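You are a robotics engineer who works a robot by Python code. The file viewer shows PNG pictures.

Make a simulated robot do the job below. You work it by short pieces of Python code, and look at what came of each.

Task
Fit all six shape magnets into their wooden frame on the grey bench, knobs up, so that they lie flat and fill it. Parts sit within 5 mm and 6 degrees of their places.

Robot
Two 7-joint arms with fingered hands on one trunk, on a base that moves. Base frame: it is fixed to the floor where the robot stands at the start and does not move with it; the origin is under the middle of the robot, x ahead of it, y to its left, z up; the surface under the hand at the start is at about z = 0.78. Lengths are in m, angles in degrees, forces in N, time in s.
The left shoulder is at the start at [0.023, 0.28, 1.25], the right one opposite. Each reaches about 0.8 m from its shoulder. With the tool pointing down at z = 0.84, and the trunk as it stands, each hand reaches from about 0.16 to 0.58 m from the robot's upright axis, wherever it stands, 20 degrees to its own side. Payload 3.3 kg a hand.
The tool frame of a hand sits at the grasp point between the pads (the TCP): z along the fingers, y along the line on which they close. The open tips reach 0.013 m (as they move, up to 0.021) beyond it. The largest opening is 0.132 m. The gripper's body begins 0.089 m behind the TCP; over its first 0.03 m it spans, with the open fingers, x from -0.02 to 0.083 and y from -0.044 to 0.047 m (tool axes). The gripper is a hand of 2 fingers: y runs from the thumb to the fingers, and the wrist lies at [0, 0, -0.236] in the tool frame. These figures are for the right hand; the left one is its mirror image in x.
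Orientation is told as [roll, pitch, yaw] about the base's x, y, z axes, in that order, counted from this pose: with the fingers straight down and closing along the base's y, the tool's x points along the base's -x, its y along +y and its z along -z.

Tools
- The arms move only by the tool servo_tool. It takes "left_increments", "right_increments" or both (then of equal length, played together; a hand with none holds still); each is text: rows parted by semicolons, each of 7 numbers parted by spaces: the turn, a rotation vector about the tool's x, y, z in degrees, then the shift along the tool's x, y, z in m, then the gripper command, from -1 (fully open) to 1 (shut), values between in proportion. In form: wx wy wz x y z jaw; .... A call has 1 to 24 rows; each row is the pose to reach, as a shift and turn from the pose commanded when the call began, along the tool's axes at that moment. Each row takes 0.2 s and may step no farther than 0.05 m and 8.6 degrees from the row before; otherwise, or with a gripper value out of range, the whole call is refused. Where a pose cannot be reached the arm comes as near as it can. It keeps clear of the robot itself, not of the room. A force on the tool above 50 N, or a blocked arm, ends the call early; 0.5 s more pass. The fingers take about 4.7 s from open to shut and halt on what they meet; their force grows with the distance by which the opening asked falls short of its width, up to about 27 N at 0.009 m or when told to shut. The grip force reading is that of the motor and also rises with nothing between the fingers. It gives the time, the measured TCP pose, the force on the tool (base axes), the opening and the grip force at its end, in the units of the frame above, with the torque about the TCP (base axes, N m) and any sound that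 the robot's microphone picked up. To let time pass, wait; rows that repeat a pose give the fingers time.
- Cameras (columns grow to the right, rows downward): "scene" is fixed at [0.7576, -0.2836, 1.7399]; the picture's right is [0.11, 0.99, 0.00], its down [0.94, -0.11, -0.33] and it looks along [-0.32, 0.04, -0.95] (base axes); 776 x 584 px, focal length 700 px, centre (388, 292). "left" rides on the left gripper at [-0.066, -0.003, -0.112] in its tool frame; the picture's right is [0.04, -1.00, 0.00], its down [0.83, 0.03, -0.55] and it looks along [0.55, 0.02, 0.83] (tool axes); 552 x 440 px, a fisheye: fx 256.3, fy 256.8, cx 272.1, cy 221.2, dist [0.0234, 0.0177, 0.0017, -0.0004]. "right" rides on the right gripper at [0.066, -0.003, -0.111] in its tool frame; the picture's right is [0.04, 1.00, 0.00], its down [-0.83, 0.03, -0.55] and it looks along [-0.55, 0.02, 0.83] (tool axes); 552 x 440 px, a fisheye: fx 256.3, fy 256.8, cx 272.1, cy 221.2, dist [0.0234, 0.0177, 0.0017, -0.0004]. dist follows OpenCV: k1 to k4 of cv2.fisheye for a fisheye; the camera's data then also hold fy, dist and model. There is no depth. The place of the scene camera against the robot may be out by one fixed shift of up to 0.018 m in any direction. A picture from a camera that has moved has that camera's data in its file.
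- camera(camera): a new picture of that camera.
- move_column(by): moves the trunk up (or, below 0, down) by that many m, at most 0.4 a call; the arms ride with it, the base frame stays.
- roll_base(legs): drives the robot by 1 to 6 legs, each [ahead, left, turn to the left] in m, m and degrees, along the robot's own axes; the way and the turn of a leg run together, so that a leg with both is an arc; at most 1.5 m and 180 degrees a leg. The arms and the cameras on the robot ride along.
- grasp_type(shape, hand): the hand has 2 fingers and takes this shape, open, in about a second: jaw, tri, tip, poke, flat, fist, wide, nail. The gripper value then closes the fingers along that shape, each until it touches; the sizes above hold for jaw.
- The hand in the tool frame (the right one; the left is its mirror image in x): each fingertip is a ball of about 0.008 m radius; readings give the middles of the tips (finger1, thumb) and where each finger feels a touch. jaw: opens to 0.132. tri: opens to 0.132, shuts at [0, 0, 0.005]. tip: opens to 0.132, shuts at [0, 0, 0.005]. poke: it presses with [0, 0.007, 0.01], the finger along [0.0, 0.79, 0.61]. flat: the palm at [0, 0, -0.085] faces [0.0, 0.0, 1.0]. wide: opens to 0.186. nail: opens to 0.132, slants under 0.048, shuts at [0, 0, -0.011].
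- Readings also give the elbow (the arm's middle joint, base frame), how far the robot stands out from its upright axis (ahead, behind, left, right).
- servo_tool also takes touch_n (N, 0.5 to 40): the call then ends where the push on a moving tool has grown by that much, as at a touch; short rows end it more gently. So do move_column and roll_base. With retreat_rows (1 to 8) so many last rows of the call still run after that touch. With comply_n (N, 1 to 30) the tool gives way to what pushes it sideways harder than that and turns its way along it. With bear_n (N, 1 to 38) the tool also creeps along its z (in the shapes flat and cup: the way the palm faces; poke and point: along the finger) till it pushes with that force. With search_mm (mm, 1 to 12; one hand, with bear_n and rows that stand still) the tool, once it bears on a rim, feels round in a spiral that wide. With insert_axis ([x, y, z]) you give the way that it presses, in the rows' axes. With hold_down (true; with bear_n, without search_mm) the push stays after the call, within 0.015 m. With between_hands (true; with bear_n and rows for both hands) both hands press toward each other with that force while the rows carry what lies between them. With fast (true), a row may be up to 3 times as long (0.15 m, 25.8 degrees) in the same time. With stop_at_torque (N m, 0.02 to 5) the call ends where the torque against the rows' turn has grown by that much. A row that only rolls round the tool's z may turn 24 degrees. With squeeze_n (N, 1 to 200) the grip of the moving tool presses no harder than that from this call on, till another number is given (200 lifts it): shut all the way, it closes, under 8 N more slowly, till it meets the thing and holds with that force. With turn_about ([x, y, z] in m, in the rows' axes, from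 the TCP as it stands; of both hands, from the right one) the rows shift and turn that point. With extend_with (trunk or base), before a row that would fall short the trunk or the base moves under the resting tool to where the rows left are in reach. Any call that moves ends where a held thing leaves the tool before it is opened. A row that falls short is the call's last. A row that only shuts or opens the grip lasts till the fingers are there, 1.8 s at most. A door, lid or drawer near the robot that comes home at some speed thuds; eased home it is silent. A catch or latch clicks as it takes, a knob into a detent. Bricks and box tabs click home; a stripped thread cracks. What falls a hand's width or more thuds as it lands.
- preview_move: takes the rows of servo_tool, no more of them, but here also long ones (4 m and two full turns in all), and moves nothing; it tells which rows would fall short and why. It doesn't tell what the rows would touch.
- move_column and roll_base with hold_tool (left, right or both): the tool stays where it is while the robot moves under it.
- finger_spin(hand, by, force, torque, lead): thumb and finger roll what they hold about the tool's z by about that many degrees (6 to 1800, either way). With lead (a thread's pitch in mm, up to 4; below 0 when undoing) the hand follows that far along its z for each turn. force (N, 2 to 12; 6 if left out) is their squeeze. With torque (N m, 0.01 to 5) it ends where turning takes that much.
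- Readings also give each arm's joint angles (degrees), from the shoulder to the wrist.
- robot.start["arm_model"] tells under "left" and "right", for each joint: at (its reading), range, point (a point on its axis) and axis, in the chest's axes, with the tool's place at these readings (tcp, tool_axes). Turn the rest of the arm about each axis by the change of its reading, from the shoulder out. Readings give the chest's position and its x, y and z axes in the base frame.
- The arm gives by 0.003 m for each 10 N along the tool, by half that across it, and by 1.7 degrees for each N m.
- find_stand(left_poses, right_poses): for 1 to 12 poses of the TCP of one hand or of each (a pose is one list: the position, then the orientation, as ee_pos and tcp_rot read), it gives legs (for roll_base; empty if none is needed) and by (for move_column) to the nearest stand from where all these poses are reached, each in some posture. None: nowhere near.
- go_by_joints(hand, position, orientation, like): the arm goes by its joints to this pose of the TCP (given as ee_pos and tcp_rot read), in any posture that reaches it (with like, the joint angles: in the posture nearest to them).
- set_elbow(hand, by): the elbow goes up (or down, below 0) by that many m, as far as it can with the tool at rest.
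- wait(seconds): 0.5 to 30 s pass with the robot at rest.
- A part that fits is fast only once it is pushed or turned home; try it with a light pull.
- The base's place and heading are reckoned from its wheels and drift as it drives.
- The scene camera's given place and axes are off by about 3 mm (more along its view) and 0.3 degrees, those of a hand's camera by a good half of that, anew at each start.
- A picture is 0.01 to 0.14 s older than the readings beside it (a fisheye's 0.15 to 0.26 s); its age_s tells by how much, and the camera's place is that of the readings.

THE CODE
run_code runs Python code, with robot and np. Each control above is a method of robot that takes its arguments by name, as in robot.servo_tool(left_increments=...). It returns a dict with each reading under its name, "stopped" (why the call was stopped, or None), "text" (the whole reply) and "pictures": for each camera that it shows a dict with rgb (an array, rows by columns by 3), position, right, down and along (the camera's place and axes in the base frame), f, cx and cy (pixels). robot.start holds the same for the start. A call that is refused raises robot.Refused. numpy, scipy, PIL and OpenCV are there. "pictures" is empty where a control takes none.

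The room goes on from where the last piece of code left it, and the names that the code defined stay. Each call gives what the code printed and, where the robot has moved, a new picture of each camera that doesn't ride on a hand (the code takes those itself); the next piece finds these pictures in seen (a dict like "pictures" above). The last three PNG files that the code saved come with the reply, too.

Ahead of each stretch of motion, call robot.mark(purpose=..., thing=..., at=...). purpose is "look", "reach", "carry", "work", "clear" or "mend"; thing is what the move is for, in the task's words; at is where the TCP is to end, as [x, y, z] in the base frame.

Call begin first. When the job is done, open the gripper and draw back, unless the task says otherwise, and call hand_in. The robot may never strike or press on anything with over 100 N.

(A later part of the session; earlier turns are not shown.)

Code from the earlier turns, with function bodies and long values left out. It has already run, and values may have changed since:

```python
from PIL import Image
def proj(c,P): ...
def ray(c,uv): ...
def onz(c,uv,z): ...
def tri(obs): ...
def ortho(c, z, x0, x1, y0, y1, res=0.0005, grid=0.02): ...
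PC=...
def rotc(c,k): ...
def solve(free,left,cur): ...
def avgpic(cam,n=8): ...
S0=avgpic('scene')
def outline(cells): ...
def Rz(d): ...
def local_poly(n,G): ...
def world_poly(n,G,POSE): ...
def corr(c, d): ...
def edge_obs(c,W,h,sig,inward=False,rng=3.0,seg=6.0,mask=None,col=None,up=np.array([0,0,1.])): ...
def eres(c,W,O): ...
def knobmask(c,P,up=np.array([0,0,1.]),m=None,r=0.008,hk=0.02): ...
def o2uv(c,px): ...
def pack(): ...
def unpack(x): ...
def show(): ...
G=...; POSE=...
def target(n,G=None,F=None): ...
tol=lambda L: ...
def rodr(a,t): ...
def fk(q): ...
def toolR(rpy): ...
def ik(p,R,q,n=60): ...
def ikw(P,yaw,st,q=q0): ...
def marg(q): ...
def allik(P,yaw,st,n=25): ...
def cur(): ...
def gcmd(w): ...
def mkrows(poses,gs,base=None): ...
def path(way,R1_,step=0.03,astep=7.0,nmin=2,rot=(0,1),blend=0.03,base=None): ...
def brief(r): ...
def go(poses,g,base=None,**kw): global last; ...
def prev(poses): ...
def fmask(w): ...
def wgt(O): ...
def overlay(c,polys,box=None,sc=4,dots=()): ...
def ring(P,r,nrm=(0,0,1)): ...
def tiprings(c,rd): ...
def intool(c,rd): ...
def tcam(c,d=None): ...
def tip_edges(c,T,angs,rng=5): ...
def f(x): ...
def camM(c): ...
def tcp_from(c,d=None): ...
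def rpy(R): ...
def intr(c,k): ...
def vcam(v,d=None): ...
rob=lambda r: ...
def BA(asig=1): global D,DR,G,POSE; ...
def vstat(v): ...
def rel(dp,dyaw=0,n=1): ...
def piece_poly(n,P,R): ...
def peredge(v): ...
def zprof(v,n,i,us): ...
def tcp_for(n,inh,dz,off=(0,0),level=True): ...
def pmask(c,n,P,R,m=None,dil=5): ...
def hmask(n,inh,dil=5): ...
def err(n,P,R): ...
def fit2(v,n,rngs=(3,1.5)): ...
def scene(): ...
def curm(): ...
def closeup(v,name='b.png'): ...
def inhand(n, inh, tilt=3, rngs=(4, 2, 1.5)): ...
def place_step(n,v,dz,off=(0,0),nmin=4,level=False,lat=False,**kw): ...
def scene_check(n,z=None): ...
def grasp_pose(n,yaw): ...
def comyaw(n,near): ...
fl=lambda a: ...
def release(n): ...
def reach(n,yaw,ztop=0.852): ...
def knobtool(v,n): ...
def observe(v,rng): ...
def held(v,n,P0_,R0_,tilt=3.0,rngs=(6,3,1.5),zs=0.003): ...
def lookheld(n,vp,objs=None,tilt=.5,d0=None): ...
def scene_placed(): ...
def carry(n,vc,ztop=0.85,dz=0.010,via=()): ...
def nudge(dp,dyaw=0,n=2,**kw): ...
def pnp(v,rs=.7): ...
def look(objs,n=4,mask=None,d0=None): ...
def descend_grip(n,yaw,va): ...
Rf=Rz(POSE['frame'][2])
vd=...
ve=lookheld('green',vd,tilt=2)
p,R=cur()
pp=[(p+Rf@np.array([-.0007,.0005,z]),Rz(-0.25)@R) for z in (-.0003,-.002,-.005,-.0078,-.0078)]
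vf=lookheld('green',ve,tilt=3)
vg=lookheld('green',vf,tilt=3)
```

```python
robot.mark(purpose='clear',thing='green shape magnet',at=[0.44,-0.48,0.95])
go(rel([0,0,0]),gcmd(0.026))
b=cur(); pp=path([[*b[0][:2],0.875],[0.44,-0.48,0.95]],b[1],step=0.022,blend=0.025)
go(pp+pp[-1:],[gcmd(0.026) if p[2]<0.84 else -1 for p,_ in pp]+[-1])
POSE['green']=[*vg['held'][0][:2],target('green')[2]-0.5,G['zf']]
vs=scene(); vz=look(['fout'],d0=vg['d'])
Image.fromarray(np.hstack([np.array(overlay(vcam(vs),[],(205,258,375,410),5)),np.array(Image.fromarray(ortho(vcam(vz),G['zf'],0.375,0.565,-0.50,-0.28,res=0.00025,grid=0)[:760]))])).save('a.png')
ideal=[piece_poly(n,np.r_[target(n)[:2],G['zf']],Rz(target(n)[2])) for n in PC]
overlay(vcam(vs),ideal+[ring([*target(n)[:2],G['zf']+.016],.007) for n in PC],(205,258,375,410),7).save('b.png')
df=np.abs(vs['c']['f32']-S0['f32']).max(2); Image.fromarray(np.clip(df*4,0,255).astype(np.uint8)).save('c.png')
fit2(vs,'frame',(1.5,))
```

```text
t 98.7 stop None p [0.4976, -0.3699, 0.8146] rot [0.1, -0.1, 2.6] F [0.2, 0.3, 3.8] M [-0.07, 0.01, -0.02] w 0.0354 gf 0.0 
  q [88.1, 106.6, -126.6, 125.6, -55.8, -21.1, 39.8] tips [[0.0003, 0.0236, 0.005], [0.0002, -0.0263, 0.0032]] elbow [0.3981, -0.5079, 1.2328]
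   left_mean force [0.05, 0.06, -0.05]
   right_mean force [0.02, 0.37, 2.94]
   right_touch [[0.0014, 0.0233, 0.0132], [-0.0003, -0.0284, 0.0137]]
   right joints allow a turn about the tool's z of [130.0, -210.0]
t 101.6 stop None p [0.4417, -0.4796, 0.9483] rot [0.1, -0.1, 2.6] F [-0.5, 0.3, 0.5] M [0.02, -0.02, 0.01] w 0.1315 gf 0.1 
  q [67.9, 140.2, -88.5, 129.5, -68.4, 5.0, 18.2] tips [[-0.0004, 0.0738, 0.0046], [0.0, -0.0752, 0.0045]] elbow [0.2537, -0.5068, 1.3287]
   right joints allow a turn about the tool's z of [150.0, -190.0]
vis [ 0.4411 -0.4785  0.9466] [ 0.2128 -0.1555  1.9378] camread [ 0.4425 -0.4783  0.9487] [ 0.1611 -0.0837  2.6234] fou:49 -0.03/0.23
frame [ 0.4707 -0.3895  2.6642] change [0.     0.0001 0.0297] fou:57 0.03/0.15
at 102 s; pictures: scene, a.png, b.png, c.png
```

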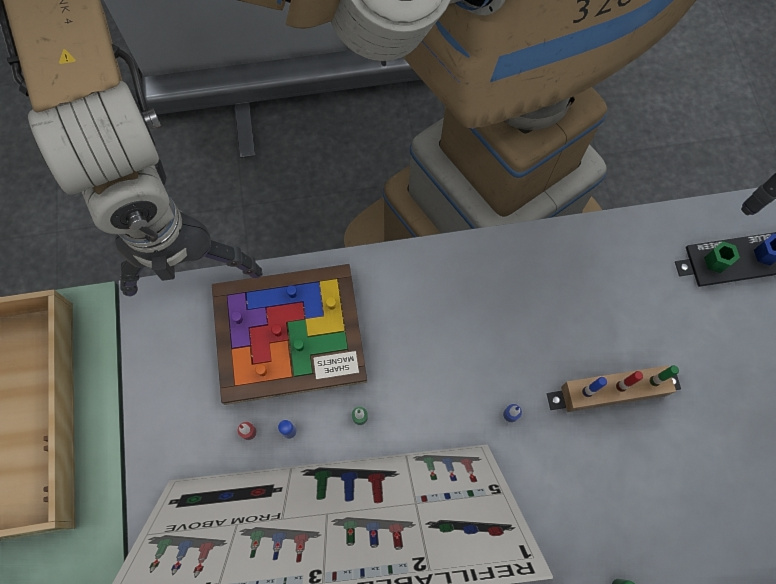

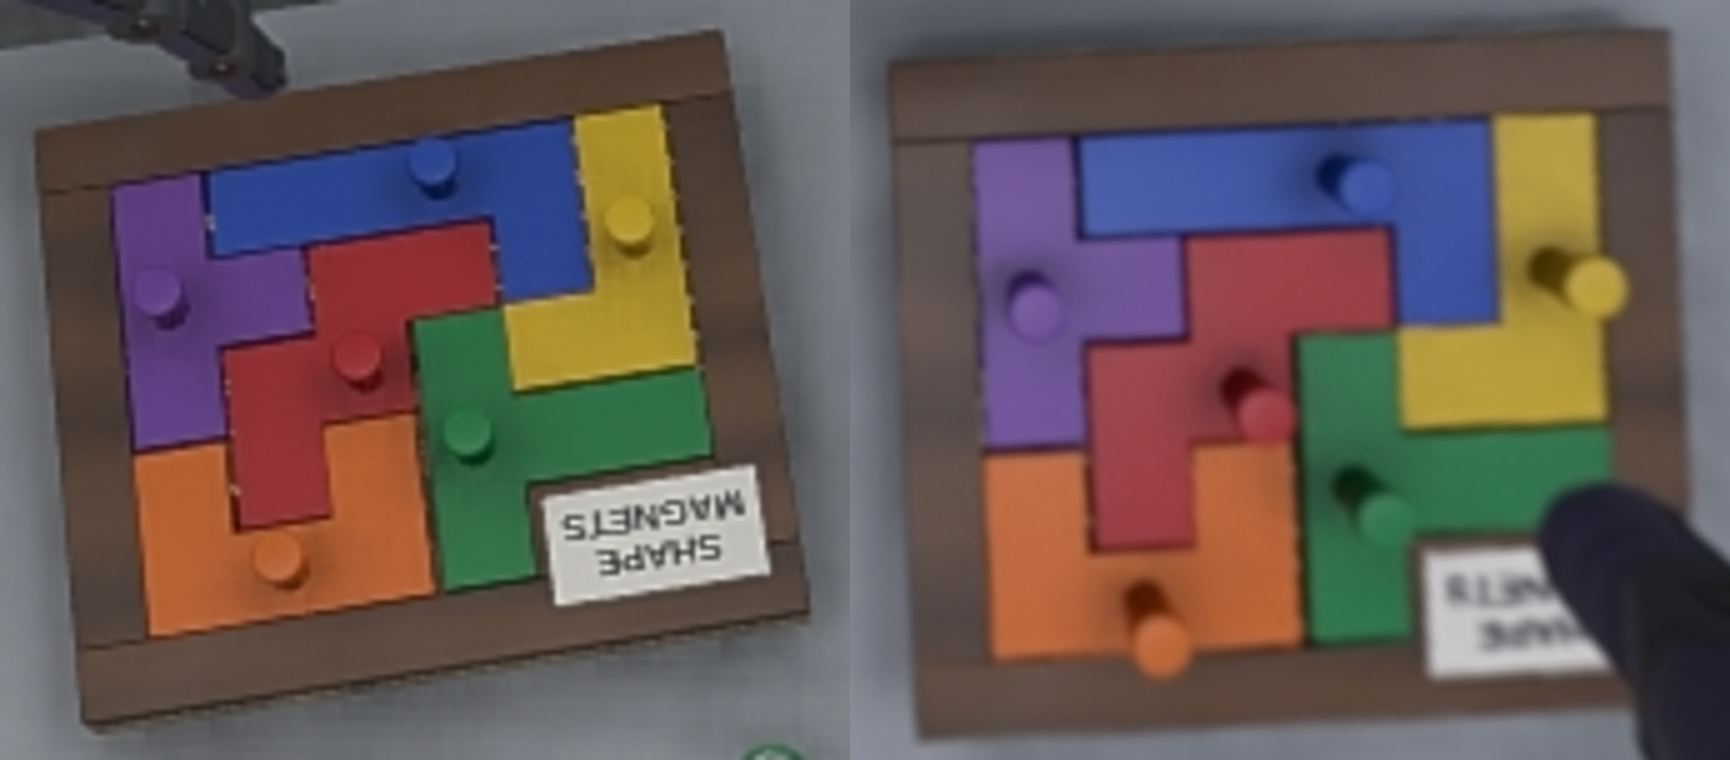

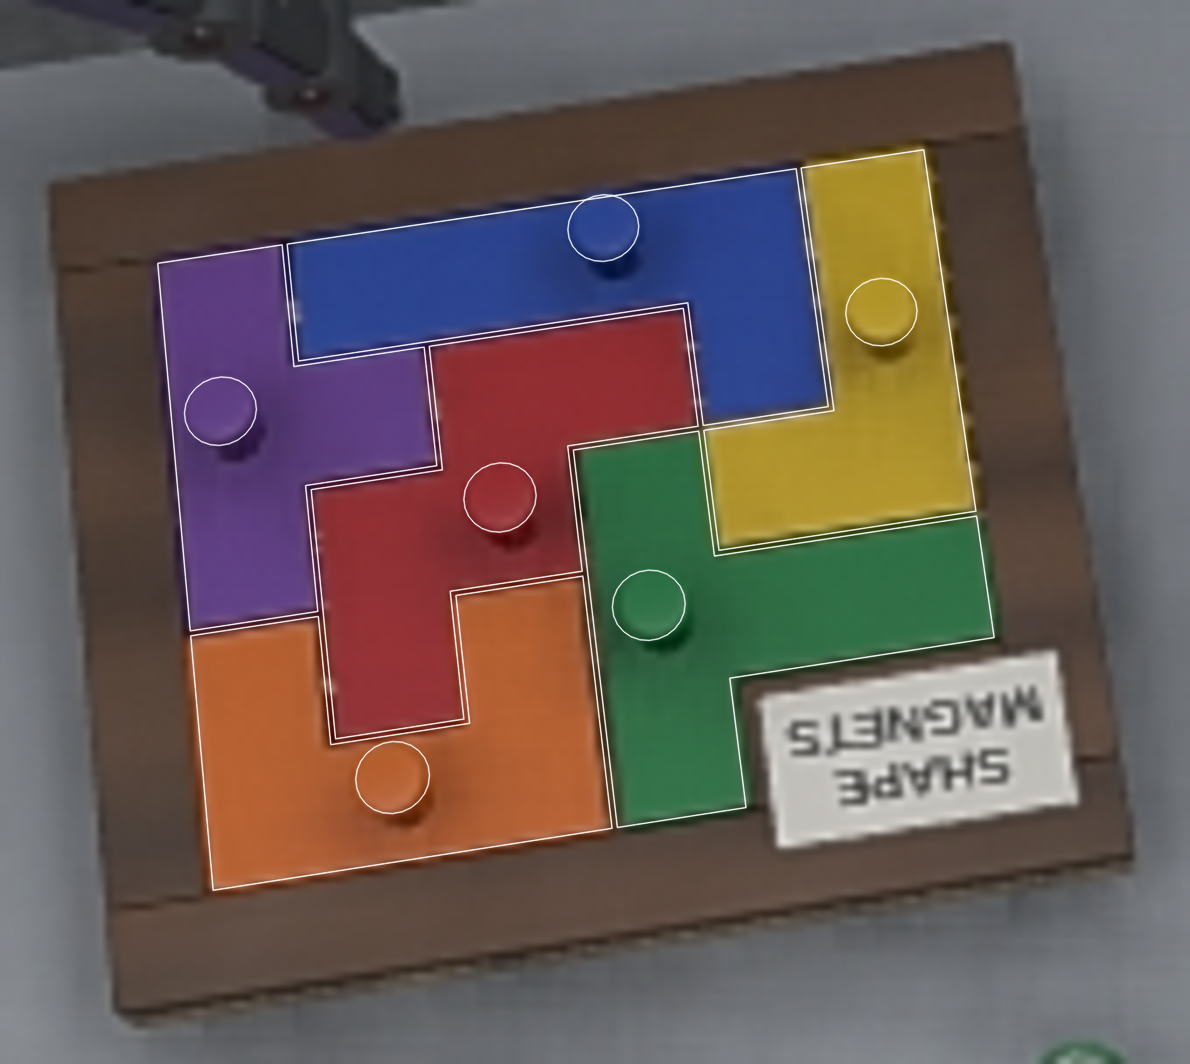

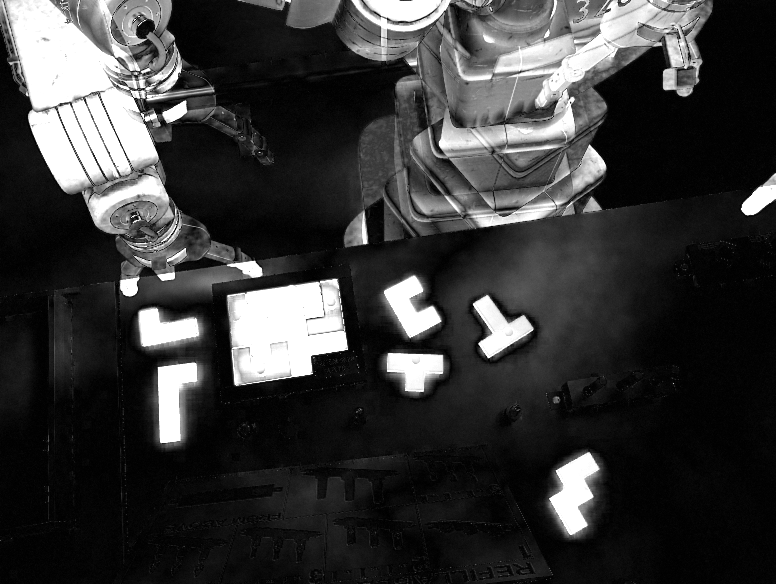

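Request:
hand_in()

```text
Handed in.
```

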